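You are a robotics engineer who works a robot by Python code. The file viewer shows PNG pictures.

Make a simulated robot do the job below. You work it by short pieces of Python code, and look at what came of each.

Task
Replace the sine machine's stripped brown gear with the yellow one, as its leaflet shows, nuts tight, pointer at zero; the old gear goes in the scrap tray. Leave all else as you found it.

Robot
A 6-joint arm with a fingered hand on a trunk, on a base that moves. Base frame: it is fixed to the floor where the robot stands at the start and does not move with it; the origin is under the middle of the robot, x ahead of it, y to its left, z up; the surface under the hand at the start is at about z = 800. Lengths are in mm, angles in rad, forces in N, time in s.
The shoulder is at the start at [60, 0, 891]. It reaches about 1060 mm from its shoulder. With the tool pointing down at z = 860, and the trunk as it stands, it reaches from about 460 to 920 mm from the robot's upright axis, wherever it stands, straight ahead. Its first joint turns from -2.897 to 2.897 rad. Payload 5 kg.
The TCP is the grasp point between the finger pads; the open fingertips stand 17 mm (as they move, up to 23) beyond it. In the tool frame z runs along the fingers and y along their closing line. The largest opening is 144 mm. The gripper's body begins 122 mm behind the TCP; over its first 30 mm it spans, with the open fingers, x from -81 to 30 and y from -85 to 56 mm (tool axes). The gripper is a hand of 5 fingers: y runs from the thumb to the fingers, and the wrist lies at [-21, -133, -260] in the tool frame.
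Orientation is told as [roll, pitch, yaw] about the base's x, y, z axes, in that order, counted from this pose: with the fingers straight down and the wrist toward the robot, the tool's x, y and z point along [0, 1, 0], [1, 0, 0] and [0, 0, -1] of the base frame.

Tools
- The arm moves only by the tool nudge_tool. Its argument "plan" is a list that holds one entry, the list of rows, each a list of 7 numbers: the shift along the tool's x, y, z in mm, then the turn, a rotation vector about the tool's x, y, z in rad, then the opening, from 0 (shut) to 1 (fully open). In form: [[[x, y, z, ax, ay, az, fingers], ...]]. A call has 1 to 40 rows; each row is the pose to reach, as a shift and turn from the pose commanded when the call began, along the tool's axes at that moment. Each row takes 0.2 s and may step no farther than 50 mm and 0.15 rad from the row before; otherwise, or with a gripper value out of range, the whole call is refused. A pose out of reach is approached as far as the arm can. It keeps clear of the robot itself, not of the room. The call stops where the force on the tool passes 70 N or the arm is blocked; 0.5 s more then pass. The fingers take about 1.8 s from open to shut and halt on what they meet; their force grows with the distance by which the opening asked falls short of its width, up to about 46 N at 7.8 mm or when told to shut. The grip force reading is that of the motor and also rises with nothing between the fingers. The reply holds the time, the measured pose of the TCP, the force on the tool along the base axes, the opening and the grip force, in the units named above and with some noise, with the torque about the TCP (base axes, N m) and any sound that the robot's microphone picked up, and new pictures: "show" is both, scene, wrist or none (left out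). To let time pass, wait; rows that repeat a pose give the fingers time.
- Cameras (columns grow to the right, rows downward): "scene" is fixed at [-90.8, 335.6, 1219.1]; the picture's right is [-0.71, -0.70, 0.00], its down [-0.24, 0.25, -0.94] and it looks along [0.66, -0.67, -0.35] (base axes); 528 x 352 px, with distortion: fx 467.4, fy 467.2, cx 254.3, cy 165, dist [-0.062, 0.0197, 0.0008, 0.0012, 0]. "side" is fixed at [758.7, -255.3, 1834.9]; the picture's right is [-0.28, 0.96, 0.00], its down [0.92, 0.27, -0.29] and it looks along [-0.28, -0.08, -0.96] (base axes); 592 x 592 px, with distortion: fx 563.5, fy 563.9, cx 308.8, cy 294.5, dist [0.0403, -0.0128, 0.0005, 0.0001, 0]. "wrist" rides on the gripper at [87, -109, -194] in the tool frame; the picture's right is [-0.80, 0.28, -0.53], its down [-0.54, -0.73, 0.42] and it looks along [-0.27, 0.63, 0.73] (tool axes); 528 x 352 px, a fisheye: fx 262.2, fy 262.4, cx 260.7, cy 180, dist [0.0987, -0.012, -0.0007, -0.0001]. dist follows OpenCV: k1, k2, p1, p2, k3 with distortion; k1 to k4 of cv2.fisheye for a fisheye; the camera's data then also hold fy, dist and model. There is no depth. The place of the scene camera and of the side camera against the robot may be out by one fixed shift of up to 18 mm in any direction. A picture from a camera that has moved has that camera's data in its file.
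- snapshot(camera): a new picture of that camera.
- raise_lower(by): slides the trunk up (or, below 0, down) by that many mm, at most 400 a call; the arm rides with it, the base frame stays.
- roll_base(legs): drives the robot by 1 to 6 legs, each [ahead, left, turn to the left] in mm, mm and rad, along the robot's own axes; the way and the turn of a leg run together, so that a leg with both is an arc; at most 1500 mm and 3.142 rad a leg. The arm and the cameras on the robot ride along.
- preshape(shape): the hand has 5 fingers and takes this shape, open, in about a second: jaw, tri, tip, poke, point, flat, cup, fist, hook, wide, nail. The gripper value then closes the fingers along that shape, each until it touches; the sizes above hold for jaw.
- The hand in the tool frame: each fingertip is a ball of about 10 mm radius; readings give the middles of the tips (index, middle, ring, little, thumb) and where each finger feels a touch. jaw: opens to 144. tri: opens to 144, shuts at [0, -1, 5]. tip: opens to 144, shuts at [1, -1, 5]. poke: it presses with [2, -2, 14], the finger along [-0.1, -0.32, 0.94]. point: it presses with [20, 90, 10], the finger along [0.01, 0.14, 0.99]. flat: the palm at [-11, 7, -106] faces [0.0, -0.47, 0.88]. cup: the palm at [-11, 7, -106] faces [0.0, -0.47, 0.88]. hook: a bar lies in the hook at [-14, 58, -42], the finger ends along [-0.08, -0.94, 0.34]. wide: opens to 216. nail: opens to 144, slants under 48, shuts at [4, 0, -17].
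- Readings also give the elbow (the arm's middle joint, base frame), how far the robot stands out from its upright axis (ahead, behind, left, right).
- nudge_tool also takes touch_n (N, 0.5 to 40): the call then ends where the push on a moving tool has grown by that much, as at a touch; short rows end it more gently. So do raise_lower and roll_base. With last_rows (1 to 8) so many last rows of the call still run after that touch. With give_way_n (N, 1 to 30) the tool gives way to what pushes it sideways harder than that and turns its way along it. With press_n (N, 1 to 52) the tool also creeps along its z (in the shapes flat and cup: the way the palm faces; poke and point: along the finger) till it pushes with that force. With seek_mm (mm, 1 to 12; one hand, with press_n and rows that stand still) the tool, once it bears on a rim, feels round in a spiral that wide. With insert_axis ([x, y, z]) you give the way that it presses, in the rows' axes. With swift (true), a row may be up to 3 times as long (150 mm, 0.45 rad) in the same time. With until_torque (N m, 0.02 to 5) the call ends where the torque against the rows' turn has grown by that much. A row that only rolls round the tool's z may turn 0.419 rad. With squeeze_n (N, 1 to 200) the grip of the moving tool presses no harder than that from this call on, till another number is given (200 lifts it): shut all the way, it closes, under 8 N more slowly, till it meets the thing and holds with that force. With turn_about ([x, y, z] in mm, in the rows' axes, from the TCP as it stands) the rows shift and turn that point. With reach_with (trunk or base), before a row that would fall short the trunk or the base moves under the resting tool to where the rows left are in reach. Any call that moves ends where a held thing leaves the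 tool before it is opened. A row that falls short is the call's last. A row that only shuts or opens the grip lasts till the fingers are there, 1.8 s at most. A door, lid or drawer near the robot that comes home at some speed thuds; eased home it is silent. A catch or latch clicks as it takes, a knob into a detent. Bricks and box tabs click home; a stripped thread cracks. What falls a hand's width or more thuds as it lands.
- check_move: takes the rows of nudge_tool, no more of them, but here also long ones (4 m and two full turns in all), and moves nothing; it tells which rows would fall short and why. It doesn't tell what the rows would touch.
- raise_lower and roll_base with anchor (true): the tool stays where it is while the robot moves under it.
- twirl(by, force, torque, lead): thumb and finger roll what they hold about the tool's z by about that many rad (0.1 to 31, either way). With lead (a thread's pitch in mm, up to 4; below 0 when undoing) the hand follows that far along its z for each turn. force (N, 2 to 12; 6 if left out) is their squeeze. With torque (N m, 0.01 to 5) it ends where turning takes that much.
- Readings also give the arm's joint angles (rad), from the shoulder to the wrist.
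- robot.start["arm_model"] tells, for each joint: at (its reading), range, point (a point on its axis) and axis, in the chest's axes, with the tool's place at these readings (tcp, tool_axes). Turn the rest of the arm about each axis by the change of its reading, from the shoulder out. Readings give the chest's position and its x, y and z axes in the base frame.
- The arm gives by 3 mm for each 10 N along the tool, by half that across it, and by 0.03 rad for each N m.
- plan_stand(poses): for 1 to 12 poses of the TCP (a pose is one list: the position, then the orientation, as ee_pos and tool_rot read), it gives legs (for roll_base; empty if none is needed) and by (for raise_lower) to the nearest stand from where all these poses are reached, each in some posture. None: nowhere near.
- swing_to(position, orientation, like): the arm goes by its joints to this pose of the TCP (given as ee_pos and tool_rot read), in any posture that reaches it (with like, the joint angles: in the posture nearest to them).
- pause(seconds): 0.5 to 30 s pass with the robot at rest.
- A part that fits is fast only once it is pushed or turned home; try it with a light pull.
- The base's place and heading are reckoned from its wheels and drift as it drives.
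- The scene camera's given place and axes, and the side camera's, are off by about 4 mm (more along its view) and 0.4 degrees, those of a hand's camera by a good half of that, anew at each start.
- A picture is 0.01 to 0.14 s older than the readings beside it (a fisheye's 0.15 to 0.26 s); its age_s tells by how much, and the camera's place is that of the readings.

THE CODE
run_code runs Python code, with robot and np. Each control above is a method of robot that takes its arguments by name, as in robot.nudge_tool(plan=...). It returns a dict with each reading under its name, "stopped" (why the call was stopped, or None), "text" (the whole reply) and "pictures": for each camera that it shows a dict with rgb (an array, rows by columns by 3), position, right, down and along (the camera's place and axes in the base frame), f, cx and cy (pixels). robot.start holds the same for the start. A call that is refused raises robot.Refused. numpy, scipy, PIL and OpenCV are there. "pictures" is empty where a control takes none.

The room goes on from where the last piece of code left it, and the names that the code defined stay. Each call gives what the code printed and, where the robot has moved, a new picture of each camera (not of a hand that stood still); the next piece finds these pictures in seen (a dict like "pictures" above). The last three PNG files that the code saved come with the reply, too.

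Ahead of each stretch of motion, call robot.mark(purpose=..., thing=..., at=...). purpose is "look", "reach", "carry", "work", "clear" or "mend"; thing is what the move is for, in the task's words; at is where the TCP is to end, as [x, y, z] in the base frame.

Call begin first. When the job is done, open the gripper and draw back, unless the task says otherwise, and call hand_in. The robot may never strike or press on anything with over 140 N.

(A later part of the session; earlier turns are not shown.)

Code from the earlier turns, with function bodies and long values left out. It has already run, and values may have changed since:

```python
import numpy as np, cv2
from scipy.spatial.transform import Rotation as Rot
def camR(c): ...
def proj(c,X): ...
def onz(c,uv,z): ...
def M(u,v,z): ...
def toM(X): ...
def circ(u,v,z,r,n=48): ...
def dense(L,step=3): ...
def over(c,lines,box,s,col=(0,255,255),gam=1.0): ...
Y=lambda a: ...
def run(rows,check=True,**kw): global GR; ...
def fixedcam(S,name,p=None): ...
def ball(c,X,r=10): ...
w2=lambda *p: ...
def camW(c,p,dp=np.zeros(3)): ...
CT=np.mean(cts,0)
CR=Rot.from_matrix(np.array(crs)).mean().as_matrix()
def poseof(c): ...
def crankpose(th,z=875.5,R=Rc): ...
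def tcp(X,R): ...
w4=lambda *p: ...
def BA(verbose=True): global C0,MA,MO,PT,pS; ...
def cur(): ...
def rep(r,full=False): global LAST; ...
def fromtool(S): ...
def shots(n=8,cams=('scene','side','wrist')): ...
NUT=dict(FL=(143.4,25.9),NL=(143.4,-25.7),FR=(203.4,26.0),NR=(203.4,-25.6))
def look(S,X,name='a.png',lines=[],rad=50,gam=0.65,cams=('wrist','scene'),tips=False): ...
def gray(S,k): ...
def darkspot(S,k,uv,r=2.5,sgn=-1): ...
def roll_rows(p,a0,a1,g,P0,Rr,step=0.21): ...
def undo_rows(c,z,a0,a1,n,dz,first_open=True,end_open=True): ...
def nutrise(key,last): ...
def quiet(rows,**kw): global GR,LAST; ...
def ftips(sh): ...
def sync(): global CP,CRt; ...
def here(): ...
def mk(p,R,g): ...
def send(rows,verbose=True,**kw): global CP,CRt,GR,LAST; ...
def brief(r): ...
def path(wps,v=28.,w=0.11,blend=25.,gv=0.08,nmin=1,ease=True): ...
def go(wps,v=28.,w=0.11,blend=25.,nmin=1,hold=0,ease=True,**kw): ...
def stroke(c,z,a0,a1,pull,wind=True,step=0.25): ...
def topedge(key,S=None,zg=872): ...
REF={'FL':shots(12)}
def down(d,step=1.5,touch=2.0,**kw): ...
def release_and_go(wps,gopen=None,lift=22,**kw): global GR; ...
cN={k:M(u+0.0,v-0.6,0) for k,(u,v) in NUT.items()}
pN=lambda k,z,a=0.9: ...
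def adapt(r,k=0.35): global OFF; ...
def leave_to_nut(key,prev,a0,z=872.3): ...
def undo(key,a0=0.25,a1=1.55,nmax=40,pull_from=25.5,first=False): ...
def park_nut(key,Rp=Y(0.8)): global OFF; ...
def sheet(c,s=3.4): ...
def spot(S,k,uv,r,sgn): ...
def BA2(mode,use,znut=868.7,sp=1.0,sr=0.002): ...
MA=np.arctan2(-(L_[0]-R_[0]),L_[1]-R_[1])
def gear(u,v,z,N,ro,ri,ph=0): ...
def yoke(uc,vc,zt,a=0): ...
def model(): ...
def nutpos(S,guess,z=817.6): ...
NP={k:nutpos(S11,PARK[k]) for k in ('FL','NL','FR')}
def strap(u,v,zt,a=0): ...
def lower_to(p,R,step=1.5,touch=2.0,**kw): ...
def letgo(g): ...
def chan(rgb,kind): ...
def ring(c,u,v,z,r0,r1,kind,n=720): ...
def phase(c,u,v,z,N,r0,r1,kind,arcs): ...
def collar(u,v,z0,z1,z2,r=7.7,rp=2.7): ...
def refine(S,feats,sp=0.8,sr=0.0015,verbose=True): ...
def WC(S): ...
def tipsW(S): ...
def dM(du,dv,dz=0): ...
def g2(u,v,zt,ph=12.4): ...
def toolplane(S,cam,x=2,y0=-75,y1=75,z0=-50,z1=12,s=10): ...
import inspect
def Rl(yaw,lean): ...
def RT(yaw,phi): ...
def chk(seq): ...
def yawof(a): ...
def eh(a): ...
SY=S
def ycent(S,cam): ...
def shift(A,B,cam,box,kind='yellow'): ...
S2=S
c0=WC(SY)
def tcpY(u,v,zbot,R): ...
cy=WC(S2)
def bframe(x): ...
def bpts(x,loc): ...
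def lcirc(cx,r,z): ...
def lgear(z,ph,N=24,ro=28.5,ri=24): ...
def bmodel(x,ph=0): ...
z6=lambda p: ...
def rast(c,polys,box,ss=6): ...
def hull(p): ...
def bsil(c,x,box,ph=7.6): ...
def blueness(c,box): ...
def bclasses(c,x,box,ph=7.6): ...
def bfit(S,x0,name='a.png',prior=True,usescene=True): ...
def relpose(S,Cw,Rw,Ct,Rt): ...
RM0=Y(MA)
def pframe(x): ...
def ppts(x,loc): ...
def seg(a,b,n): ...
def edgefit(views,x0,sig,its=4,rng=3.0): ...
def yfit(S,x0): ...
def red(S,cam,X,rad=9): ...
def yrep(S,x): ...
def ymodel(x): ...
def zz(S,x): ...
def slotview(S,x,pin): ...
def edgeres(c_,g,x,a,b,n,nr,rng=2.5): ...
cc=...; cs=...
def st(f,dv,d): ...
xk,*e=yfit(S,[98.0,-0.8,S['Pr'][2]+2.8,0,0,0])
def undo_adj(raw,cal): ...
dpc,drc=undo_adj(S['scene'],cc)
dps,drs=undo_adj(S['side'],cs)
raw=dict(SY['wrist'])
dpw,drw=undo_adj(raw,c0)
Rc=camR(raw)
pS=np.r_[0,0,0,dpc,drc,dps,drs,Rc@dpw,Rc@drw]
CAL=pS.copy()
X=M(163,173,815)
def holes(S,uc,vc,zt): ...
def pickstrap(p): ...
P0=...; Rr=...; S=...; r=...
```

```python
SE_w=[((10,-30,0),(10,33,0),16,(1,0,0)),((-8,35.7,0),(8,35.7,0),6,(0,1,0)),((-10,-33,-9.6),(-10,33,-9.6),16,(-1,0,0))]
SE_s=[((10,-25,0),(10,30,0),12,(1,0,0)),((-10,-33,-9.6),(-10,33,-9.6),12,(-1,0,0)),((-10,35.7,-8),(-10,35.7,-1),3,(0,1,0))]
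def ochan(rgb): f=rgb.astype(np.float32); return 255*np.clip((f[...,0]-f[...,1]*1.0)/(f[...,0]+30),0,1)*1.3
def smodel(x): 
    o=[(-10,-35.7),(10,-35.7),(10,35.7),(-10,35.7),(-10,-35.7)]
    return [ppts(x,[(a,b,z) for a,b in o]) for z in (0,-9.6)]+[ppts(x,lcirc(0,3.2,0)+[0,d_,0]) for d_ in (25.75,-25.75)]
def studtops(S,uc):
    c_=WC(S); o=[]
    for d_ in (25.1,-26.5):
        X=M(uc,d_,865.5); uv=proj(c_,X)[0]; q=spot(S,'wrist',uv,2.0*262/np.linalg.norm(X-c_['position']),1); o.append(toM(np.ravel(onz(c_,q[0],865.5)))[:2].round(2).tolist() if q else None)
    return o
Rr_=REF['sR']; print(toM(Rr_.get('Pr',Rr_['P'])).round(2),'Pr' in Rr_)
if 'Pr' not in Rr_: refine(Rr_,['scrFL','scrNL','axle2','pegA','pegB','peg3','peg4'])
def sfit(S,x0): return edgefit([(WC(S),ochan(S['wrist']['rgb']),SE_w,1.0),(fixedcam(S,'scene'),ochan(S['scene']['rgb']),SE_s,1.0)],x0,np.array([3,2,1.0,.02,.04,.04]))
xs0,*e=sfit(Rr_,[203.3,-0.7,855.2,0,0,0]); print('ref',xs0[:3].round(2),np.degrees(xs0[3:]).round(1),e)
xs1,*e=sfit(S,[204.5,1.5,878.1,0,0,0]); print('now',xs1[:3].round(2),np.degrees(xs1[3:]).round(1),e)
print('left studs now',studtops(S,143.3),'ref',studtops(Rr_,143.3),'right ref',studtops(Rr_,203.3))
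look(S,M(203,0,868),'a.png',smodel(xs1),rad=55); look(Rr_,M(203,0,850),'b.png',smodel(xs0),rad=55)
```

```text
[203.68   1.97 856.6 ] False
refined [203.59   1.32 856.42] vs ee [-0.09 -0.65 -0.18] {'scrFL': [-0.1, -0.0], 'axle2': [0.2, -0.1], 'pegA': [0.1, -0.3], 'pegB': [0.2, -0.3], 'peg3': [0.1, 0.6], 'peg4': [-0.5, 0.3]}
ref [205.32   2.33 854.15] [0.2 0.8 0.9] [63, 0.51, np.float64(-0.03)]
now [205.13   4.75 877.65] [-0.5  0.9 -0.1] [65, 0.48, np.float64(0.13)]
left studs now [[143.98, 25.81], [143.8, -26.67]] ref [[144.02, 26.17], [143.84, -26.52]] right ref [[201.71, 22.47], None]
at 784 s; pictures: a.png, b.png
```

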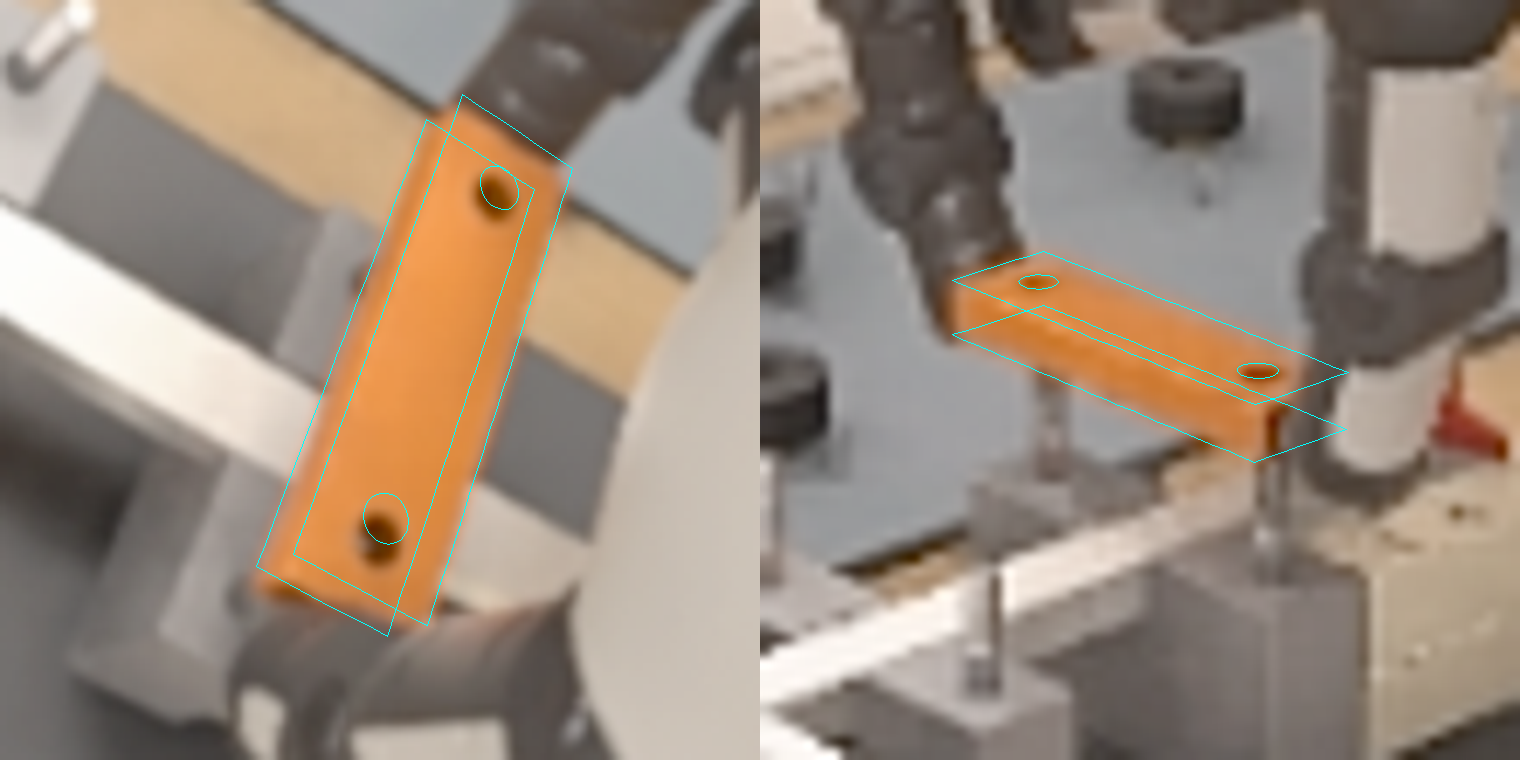

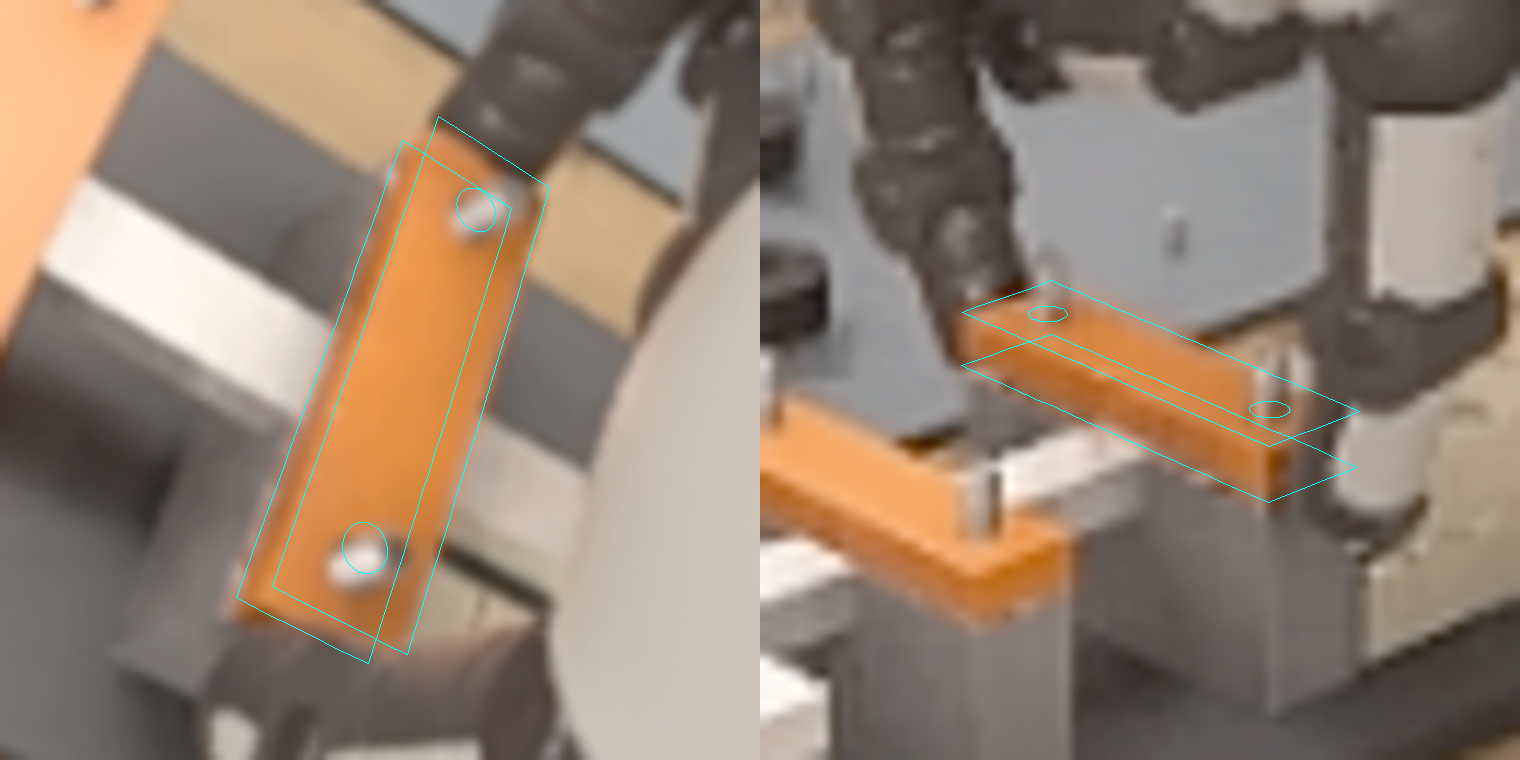

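```python
Cw,Rw=pframe([204.5,2.1,878.1,np.radians(-1.3),0,0]); Ct,Rt_=pframe([203.9,-0.35,877.0,0,0,0])
p1,R1=relpose(S,Cw,Rw,Ct,Rt_); print(toM(p1))
rows=[mk(p1-[0,0,d],R1,0) for d in (-0.3,0.5,1.5,2.6,3.8,5.5,8,11.5,15,18.5,21,22.5)]
r=send(rows,touch_n=2.0); print(r['fingertips'][0],r['fingertips'][4])
S=shots(6); refine(S,['scrFL','scrNL','axle2','pegA','pegB','peg3','peg4'])
xs1,*e=sfit(S,[205,2.3,S['Pr'][2]-2,0,0,0]); print('now',xs1[:3].round(2),np.degrees(xs1[3:]).round(1),e)
look(S,M(203,0,858),'a.png',[],rad=55)
```

```text
[202.7   -1.29 878.88]
t786.2 M[204.2, -0.2, 862.5] rpy[-0.004, -0.019, -0.045] off[0.9, -0.9, -0.2] F[0.2, -0.7, 1.2] T[0.02, 0.08, 0.03] w65.3 g9.8 [[-0.6, 36.3, 6.1], [-0.1, -36.2, 4.0]]  stopped in row 11: the force on the tool changed by as much as was asked; the commanded po
[0.3, 44.2, 5.7] [0.3, -43.7, 3.4]
refined [203.42  -0.56 862.45] vs ee [-0.75 -0.35 -0.05] {'scrFL': [-0.1, -0.1], 'axle2': [0.1, -0.2], 'pegA': [0.1, -0.2], 'pegB': [0.2, -0.2], 'peg3': [0.2, 0.6], 'peg4': [-0.8, 0.2]}
now [204.42   3.4  860.18] [-0.1 -0.1  0.1] [64, 0.47, np.float64(0.35)]
at 786 s; pictures: scene, wrist, side, a.png
```

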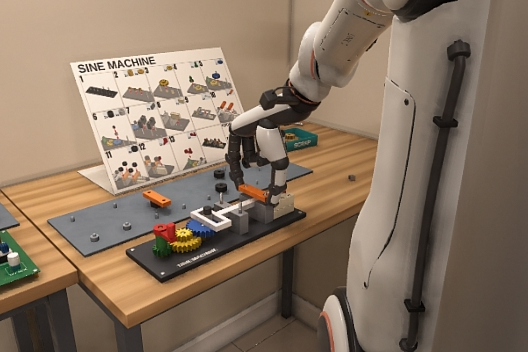

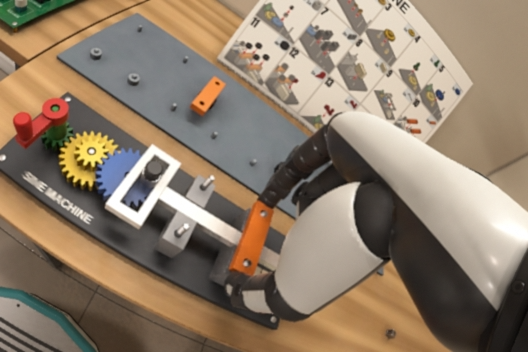

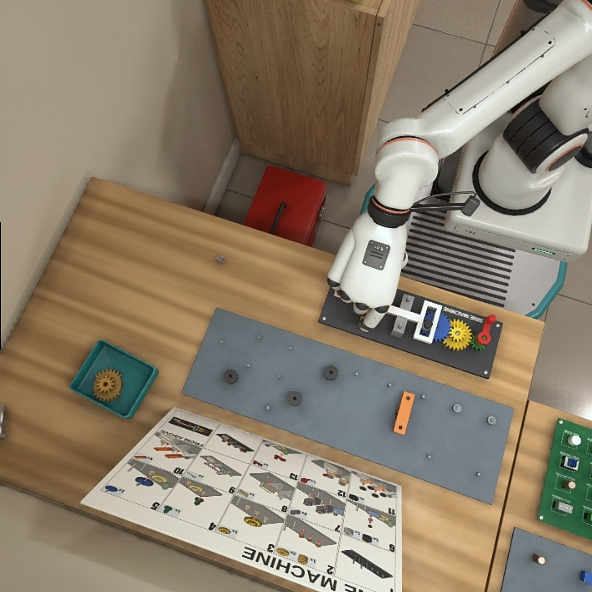

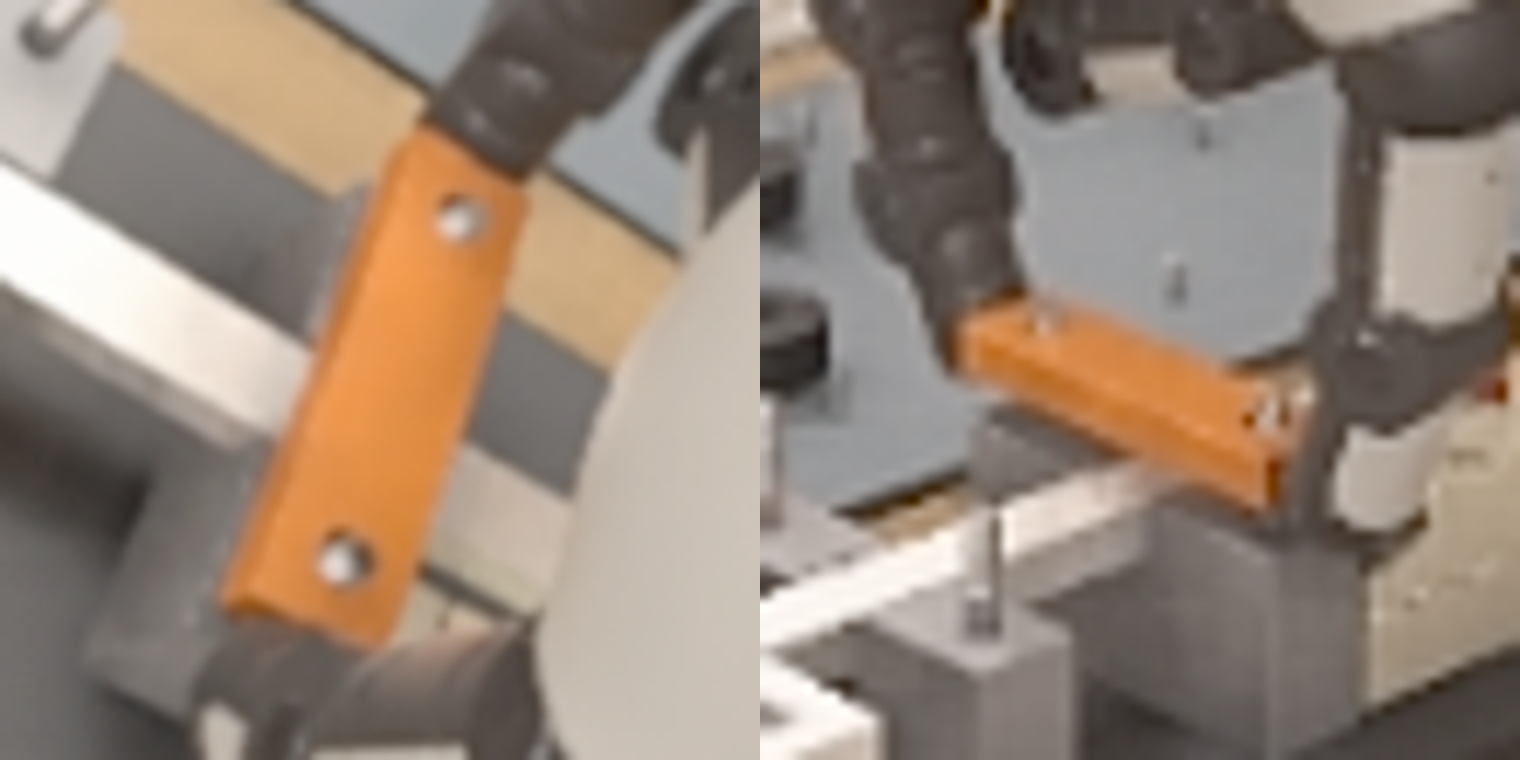

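```python
P0,Rr=here()
r=send([mk(P0+dM(0,0,-d),Rr,0) for d in (0.7,1.7,2.8,4,5.2,6.2,7)],touch_n=3.0); print(r['fingertips'][0],r['fingertips'][4],r['text'][-250:])
S=shots(6); refine(S,['scrFL','scrNL','axle2','pegA','pegB','peg3','peg4'])
xs1,*e=sfit(S,[205,2.3,S['Pr'][2]-2,0,0,0]); print('now',xs1[:3].round(2),np.degrees(xs1[3:]).round(1),e)
look(S,M(203,0,852),'a.png',[],rad=55)
```

```text
t788.1 M[203.2, -0.9, 855.9] rpy[-0.004, -0.019, -0.045] off[0.2, 0.1, 0.2] F[-0.8, -0.5, 0.5] T[0.01, 0.02, -0.02] w64.6 g9.4 [[0.2, 35.7, 6.2], [-0.1, -35.9, 4.2]]  
[0.2, 43.6, 5.8] [-0.5, -45.2, 3.6] , -1.571]
trunk travel left (down, up): [-300.0, 290.0]
robot x, y, heading: [-1.4, -1.3, 0.001]
stands out: [533.0, 319.0, 319.0, 319.0]
chest position: [0.7, -0.6, 891.5]
chest axes: [[1.0, 0.0, -0.0003], [0.0, 1.0, 0.0002], [0.0003, -0.0002, 1.0]]
refined [203.19  -1.03 856.07] vs ee [-0.02 -0.08  0.17] {'scrFL': [-0.1, -0.1], 'axle2': [0.1, -0.1], 'pegA': [0.1, -0.2], 'pegB': [0.1, -0.3], 'peg3': [0.2, 0.6], 'peg4': [-0.5, 0.2]}
now [204.78   2.54 853.89] [-0.2  1.7 -0.3] [62, 0.48, np.float64(0.24)]
at 788 s; pictures: scene, wrist, side, a.png
```

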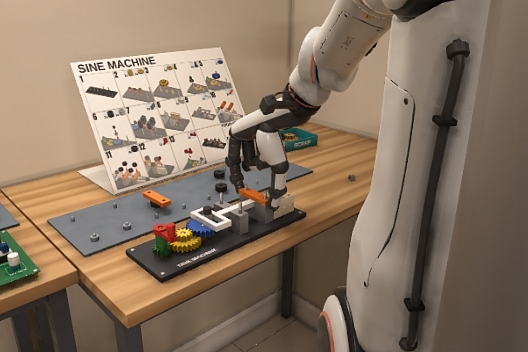

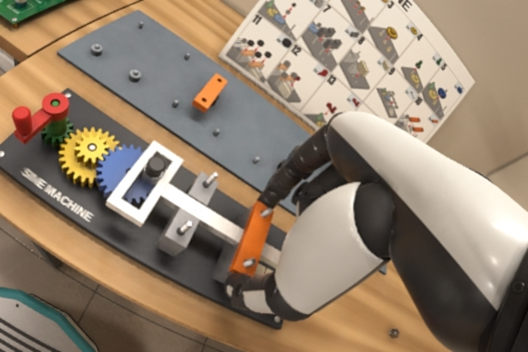

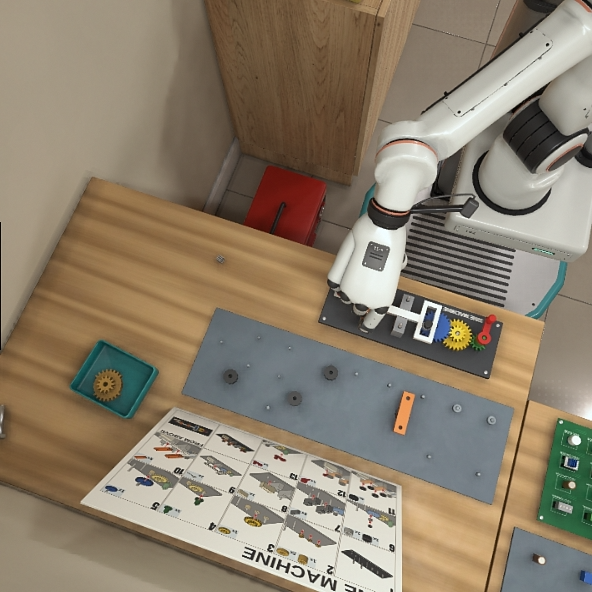

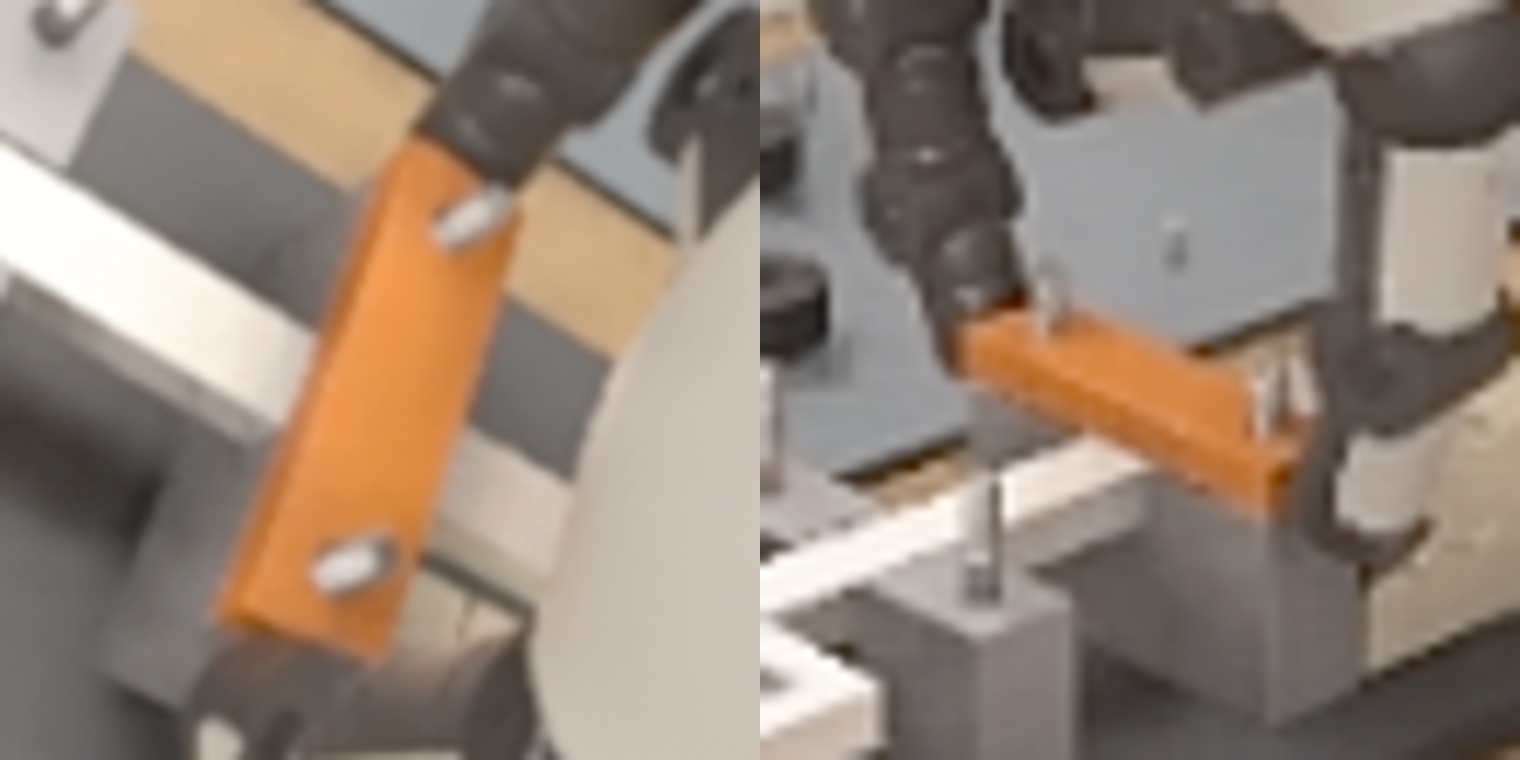

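```python
robot.mark(purpose='clear',thing='right strap',at=M(203,0,888).round(1).tolist())
r=letgo(0.58)
P0,Rr=here(); pL=M(92.5,166.4,830.2)
robot.mark(purpose='reach',thing='left strap',at=pL.round(1).tolist())
r=go([(P0+[0,0,20],Rr,0.58,13),(M(200,6,890),RM0,0.58,18),(M(110,140,885),RM0,0.58),(pL+[0,0,22],RM0,0.58,16)],v=30,hold=2,blend=18)
S=shots(6); refine(S,['scrFL','peg3','peg4','peg5','pegA','pegB','axle2','col1'])
H=holes(S,92.5,164.5,828.6); print(H.round(2))
look(S,M(92,164,828),'a.png',strap(H[:,0].mean(),H[:,1].mean(),828.6),rad=70)
```

```text
t790.3 M[203.1, -0.9, 855.9] rpy[-0.004, -0.019, -0.045] off[0.3, 0.2, 0.2] F[0.0, 0.1, 0.3] T[0.02, 0.0, 0.02] w82.7 g0.0  {'mean force': [0.07, 0.04, 0.17]} 
t793.4 M[92.2, 167.2, 850.7] rpy[0.001, 0.001, -0.045] off[0.7, 0.8, -1.4] F[0.7, 0.0, -0.9] T[-0.01, 0.0, -0.01] w82.8 g0.0  {'mean force': [0.31, 0.29, 0.58]} 
refined [ 92.41 167.57 851.78] vs ee [0.23 0.41 1.08] {'scrFL': [-0.0, 0.1], 'peg3': [0.3, -0.6], 'peg4': [-1.3, 2.5], 'pegA': [0.1, -0.2], 'pegB': [0.3, -0.0]}
[[ 91.86 190.71 828.6 ]
 [ 92.86 138.41 828.6 ]]
at 793 s; pictures: scene, wrist, side, a.png
```

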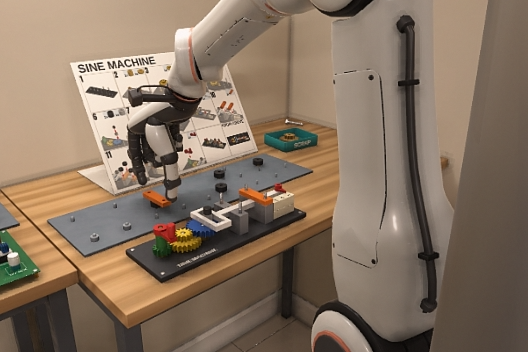

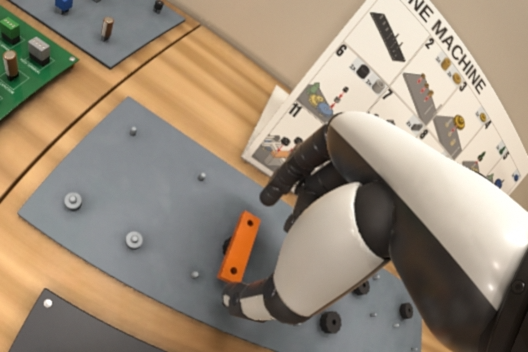

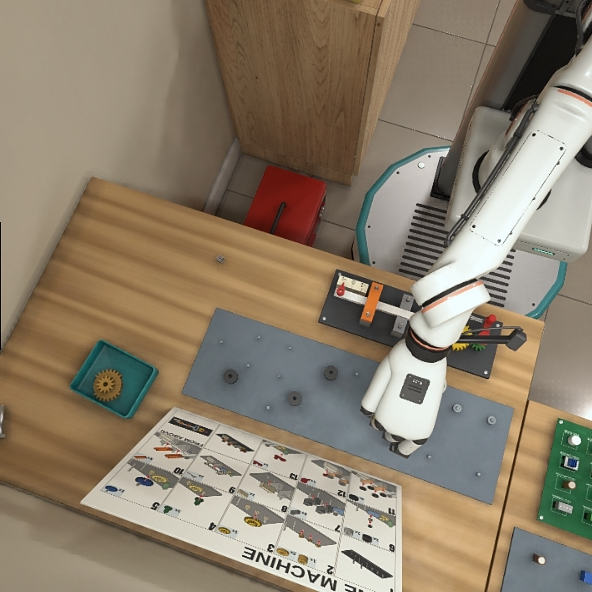

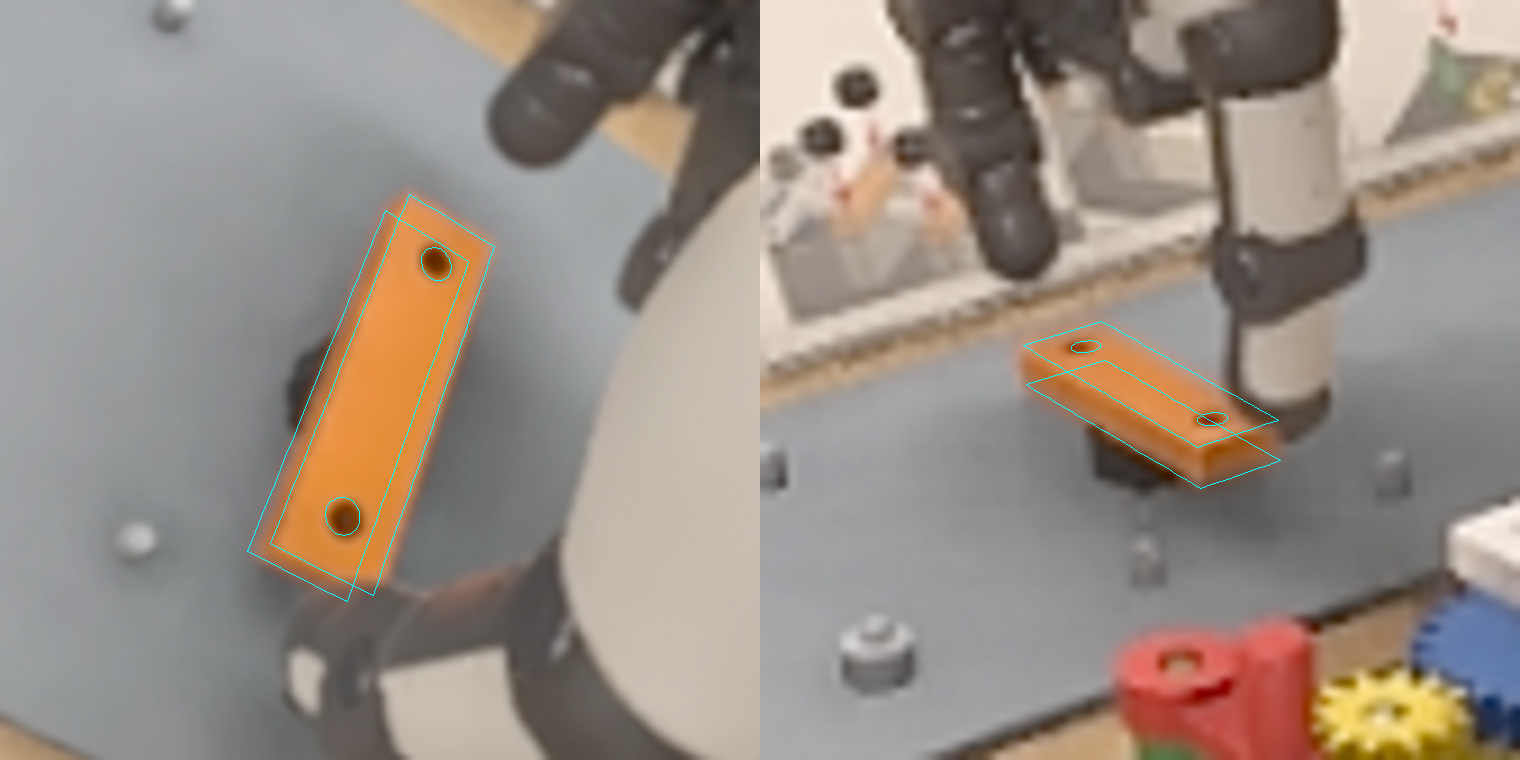

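```python
r=pickstrap(M(92.4,164.6,830.4))
if r.get('touch') and r['touch'][0] and r['touch'][4] and 62<r['width']<68:
    robot.mark(purpose='carry',thing='left strap',at=M(143.4,0,856.5).round(1).tolist())
    P0,Rr=here(); pH=M(143.2,-0.6,880.0); Rh=RT(MA,0.02)
    r=go([(P0+[0,0,20],Rr,0,9),(M(105,125,888),Rr,0,22),(M(141,9,892),Rh,0,24),(pH+[0,0,5],Rh,0,10),(pH,Rh,0,5)],v=25,hold=2,blend=14)
    S=shots(6); refine(S,['scrFL','scrNL','axle2','pegA','pegB','peg3','peg4'])
    zt=S['Pr'][2]-1.8; H=holes(S,143.3,-0.7,zt); print(H.round(2))
    xs1,*e=sfit(S,[144.5,2.3,zt,0,0,0]); print('now',xs1[:3].round(2),np.degrees(xs1[3:]).round(1),e)
    Rl_=REF['sL']
    if 'Pr' not in Rl_: refine(Rl_,['scrFL','scrNL','axle2','pegA','pegB','peg3','peg4'])
    xs0,*e=sfit(Rl_,[144.5,2.3,855,0,0,0]); print('ref',xs0[:3].round(2),np.degrees(xs0[3:]).round(1),e)
    look(S,M(143,0,868),'a.png',strap(H[:,0].mean(),H[:,1].mean(),zt)+[circ(143.6,s_*26.1-0.4,865.5,3) for s_ in (1,-1)],rad=60)
```

```text
t797.3 M[93.2, 164.0, 830.6] rpy[0.001, 0.001, -0.045] off[-0.7, -0.3, 0.3] F[1.1, 0.0, -0.4] T[-0.02, -0.01, -0.02] w64.5 g10.5 [[-0.3, 35.3, 6.1], [-0.6, -36.8, 4.2]] {'mean force': [-0.09, 0.1, 0.16]} 
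[-0.2, 42.5, 5.4] [-0.3, -45.9, 4.2]
t801.1 M[142.6, -0.3, 879.2] rpy[0.0, -0.014, -0.047] off[0.3, 1.1, -0.7] F[-0.2, -0.4, -0.4] T[-0.01, 0.01, 0.02] w64.5 g10.5 [[-0.6, 35.6, 5.7], [0.5, -37.1, 4.3]] {'mean force': [-0.36, -0.03, -0.15]} 
refined [143.21  -0.87 879.68] vs ee [ 0.59 -0.61  0.48] {'scrFL': [0.2, -0.2], 'scrNL': [-0.3, 0.2], 'axle2': [0.0, -0.3], 'pegA': [0.1, -0.2], 'pegB': [0.3, -0.0], 'peg3': [0.1, 0.4], 'peg4': [-0.4, 0.2]}
[[142.76  24.47 877.88]
 [143.23 -27.82 877.88]]
now [143.04   1.54 878.58] [-1.7  1.  -0.8] [65, 0.48, np.float64(0.14)]
refined [143.08   1.08 856.72] vs ee [ 0.21  0.52 -0.28] {'scrFL': [0.4, -0.1], 'scrNL': [-0.3, 0.1], 'axle2': [0.0, -0.2], 'pegA': [0.1, -0.1], 'pegB': [0.2, -0.1], 'peg3': [0.2, 0.4], 'peg4': [-0.7, 0.1]}
ref [144.95   2.13 854.15] [-0.  -0.1  0.7] [63, 0.47, np.float64(0.19)]
at 801 s; pictures: scene, wrist, side, a.png
```

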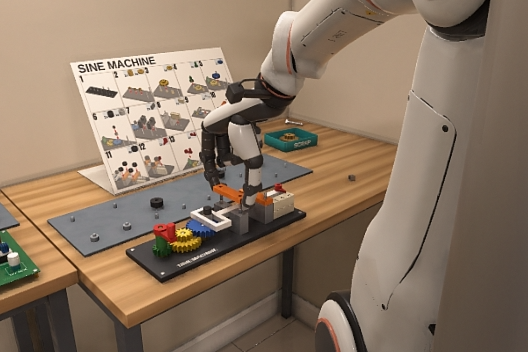

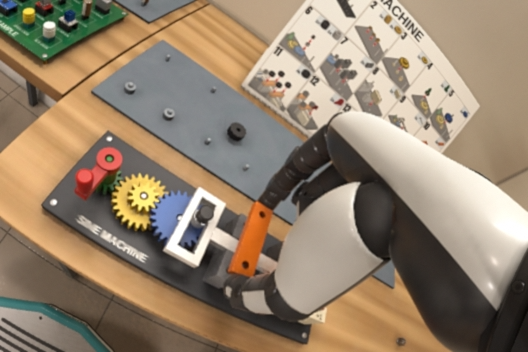

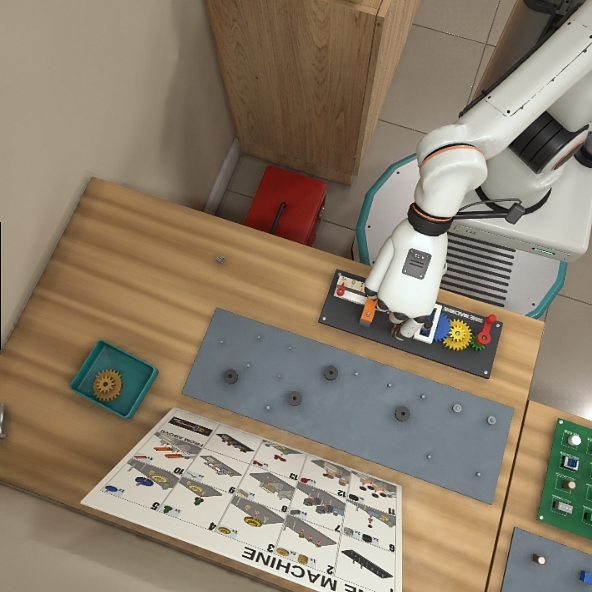

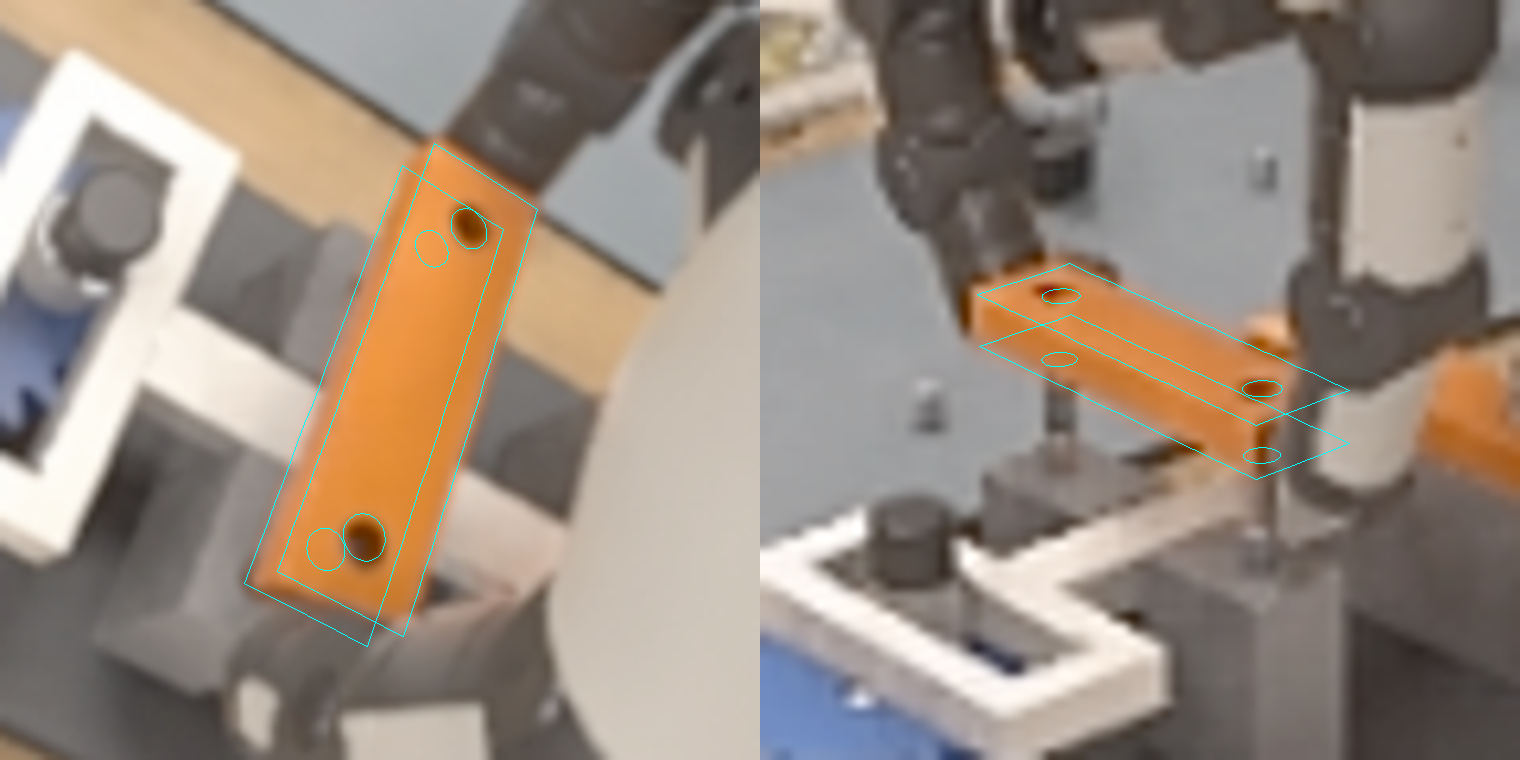

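```python
Cw,Rw=pframe([142.7,-1.6,878.2,np.radians(-0.4),0,np.radians(0.3)]); Ct,Rt_=pframe([143.8,-0.4,877.0,0,0,0])
p1,R1=relpose(S,Cw,Rw,Ct,Rt_); print(toM(p1))
rows=[mk(p1-[0,0,d],R1,0) for d in (-0.3,0.5,1.5,2.6,3.8,5.5,8,11.5,15,18,20.3,22,23)]
r=send(rows,touch_n=2.6); print(r['fingertips'][0],r['fingertips'][4])
S=shots(6); refine(S,['scrFL','scrNL','axle2','pegA','pegB','peg3','peg4'])
xs1,*e=sfit(S,[144.9,2.2,S['Pr'][2]-1.5,0,0,0]); print('now',xs1[:3].round(2),np.degrees(xs1[3:]).round(1),e)
look(S,M(143,0,855),'a.png',[],rad=55)
```

```text
[144.3    0.59 878.81]
t803.9 M[144.5, 0.5, 861.8] rpy[-0.001, -0.025, -0.048] off[-0.2, 0.2, -0.9] F[-0.7, -0.3, -0.4] T[0.02, -0.02, -0.01] w65.0 g9.9 [[0.0, 34.5, 4.7], [0.1, -36.7, 3.9]]  stopped in row 11: the force on the tool changed by as much as was asked; the commanded po
[-0.2, 42.5, 5.4] [-0.3, -45.9, 4.2]
refined [144.17   0.94 862.52] vs ee [-0.31  0.41  0.72] {'scrFL': [0.2, -0.1], 'scrNL': [-0.3, 0.0], 'axle2': [0.1, -0.2], 'pegA': [0.1, -0.2], 'pegB': [0.3, -0.1], 'peg3': [-0.0, 0.5], 'peg4': [-0.5, 0.2]}
now [144.5    2.78 861.33] [-0.1 -1.4  1.2] [65, 0.47, np.float64(0.36)]
at 804 s; pictures: scene, wrist, side, a.png
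```

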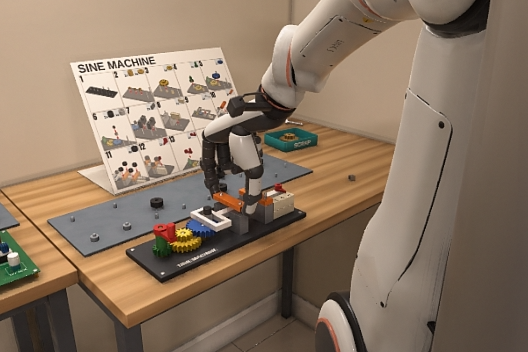

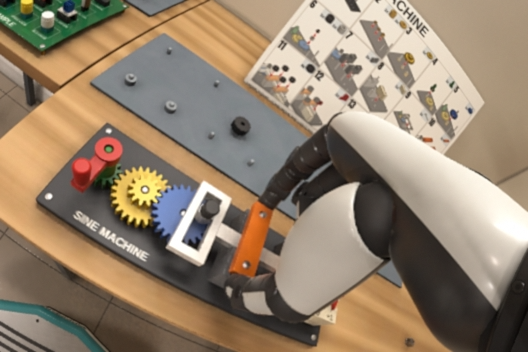

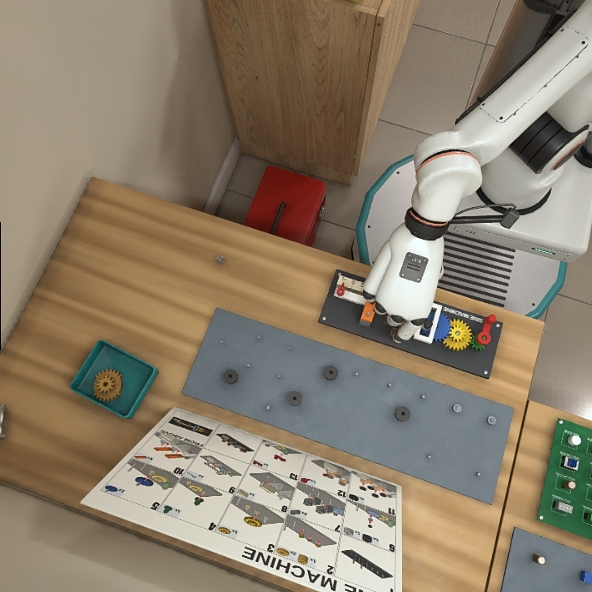

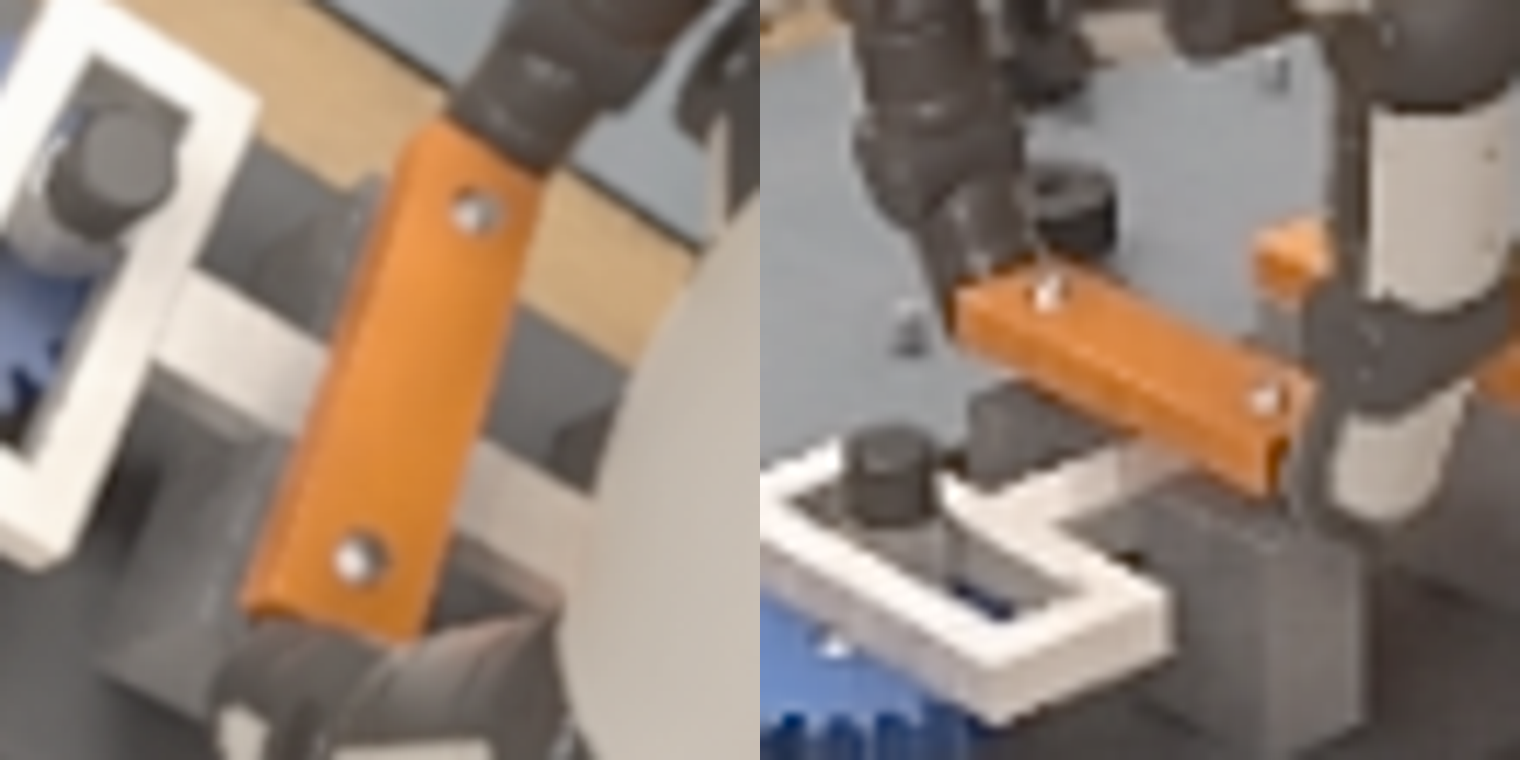

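```python
P0,Rr=here()
r=send([mk(P0+dM(0,-0.3,-d),Rr,0) for d in (0.7,1.7,2.8,4,5.2,6.4,7.6)],touch_n=3.2); print(r['fingertips'][0],r['fingertips'][4])
S=shots(6); refine(S,['scrFL','scrNL','axle2','pegA','pegB','peg3','peg4'])
xs1,*e=sfit(S,[144.9,2.2,S['Pr'][2]-1.5,0,0,0]); print('now',xs1[:3].round(2),np.degrees(xs1[3:]).round(1),e)
look(S,M(143,0,852),'a.png',[],rad=55)
print({k:np.round(toM(np.r_[v[:2],0]),1).tolist() for k,v in cN.items()}); print(NP.keys(), NUT.keys() if hasattr(NUT,'keys') else NUT)
```

```text
t805.3 M[144.6, 0.8, 860.8] rpy[0.0, -0.028, -0.048] off[0.5, 0.2, -0.1] F[0.5, 0.0, 2.2] T[-0.02, -0.03, 0.01] w65.0 g9.7 [[0.1, 34.7, 6.2], [0.0, -36.5, 4.3]]  stopped in row 5: the force on the tool changed by as much as was asked; the commanded pos
[-0.2, 42.5, 5.4] [-0.3, -45.9, 4.2]
refined [144.14   0.58 861.4 ] vs ee [-0.43 -0.25  0.6 ] {'scrFL': [0.4, -0.1], 'scrNL': [-0.2, 0.1], 'axle2': [0.1, -0.3], 'pegA': [-0.0, -0.2], 'pegB': [0.1, -0.2], 'peg3': [0.1, 0.6], 'peg4': [-0.5, 0.2]}
now [144.51   3.04 860.1 ] [-0.1 -1.5  1.3] [65, 0.45, np.float64(0.42)]
{'FL': [142.7, 26.6, 0.0], 'NL': [142.5, -25.0, 0.0], 'FR': [202.7, 26.3, 0.0], 'NR': [202.5, -25.1, 0.0]}
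dict_keys(['FL', 'NL', 'FR', 'NR']) dict_keys(['FL', 'NL', 'FR', 'NR'])
at 805 s; pictures: scene, wrist, side, a.png
```

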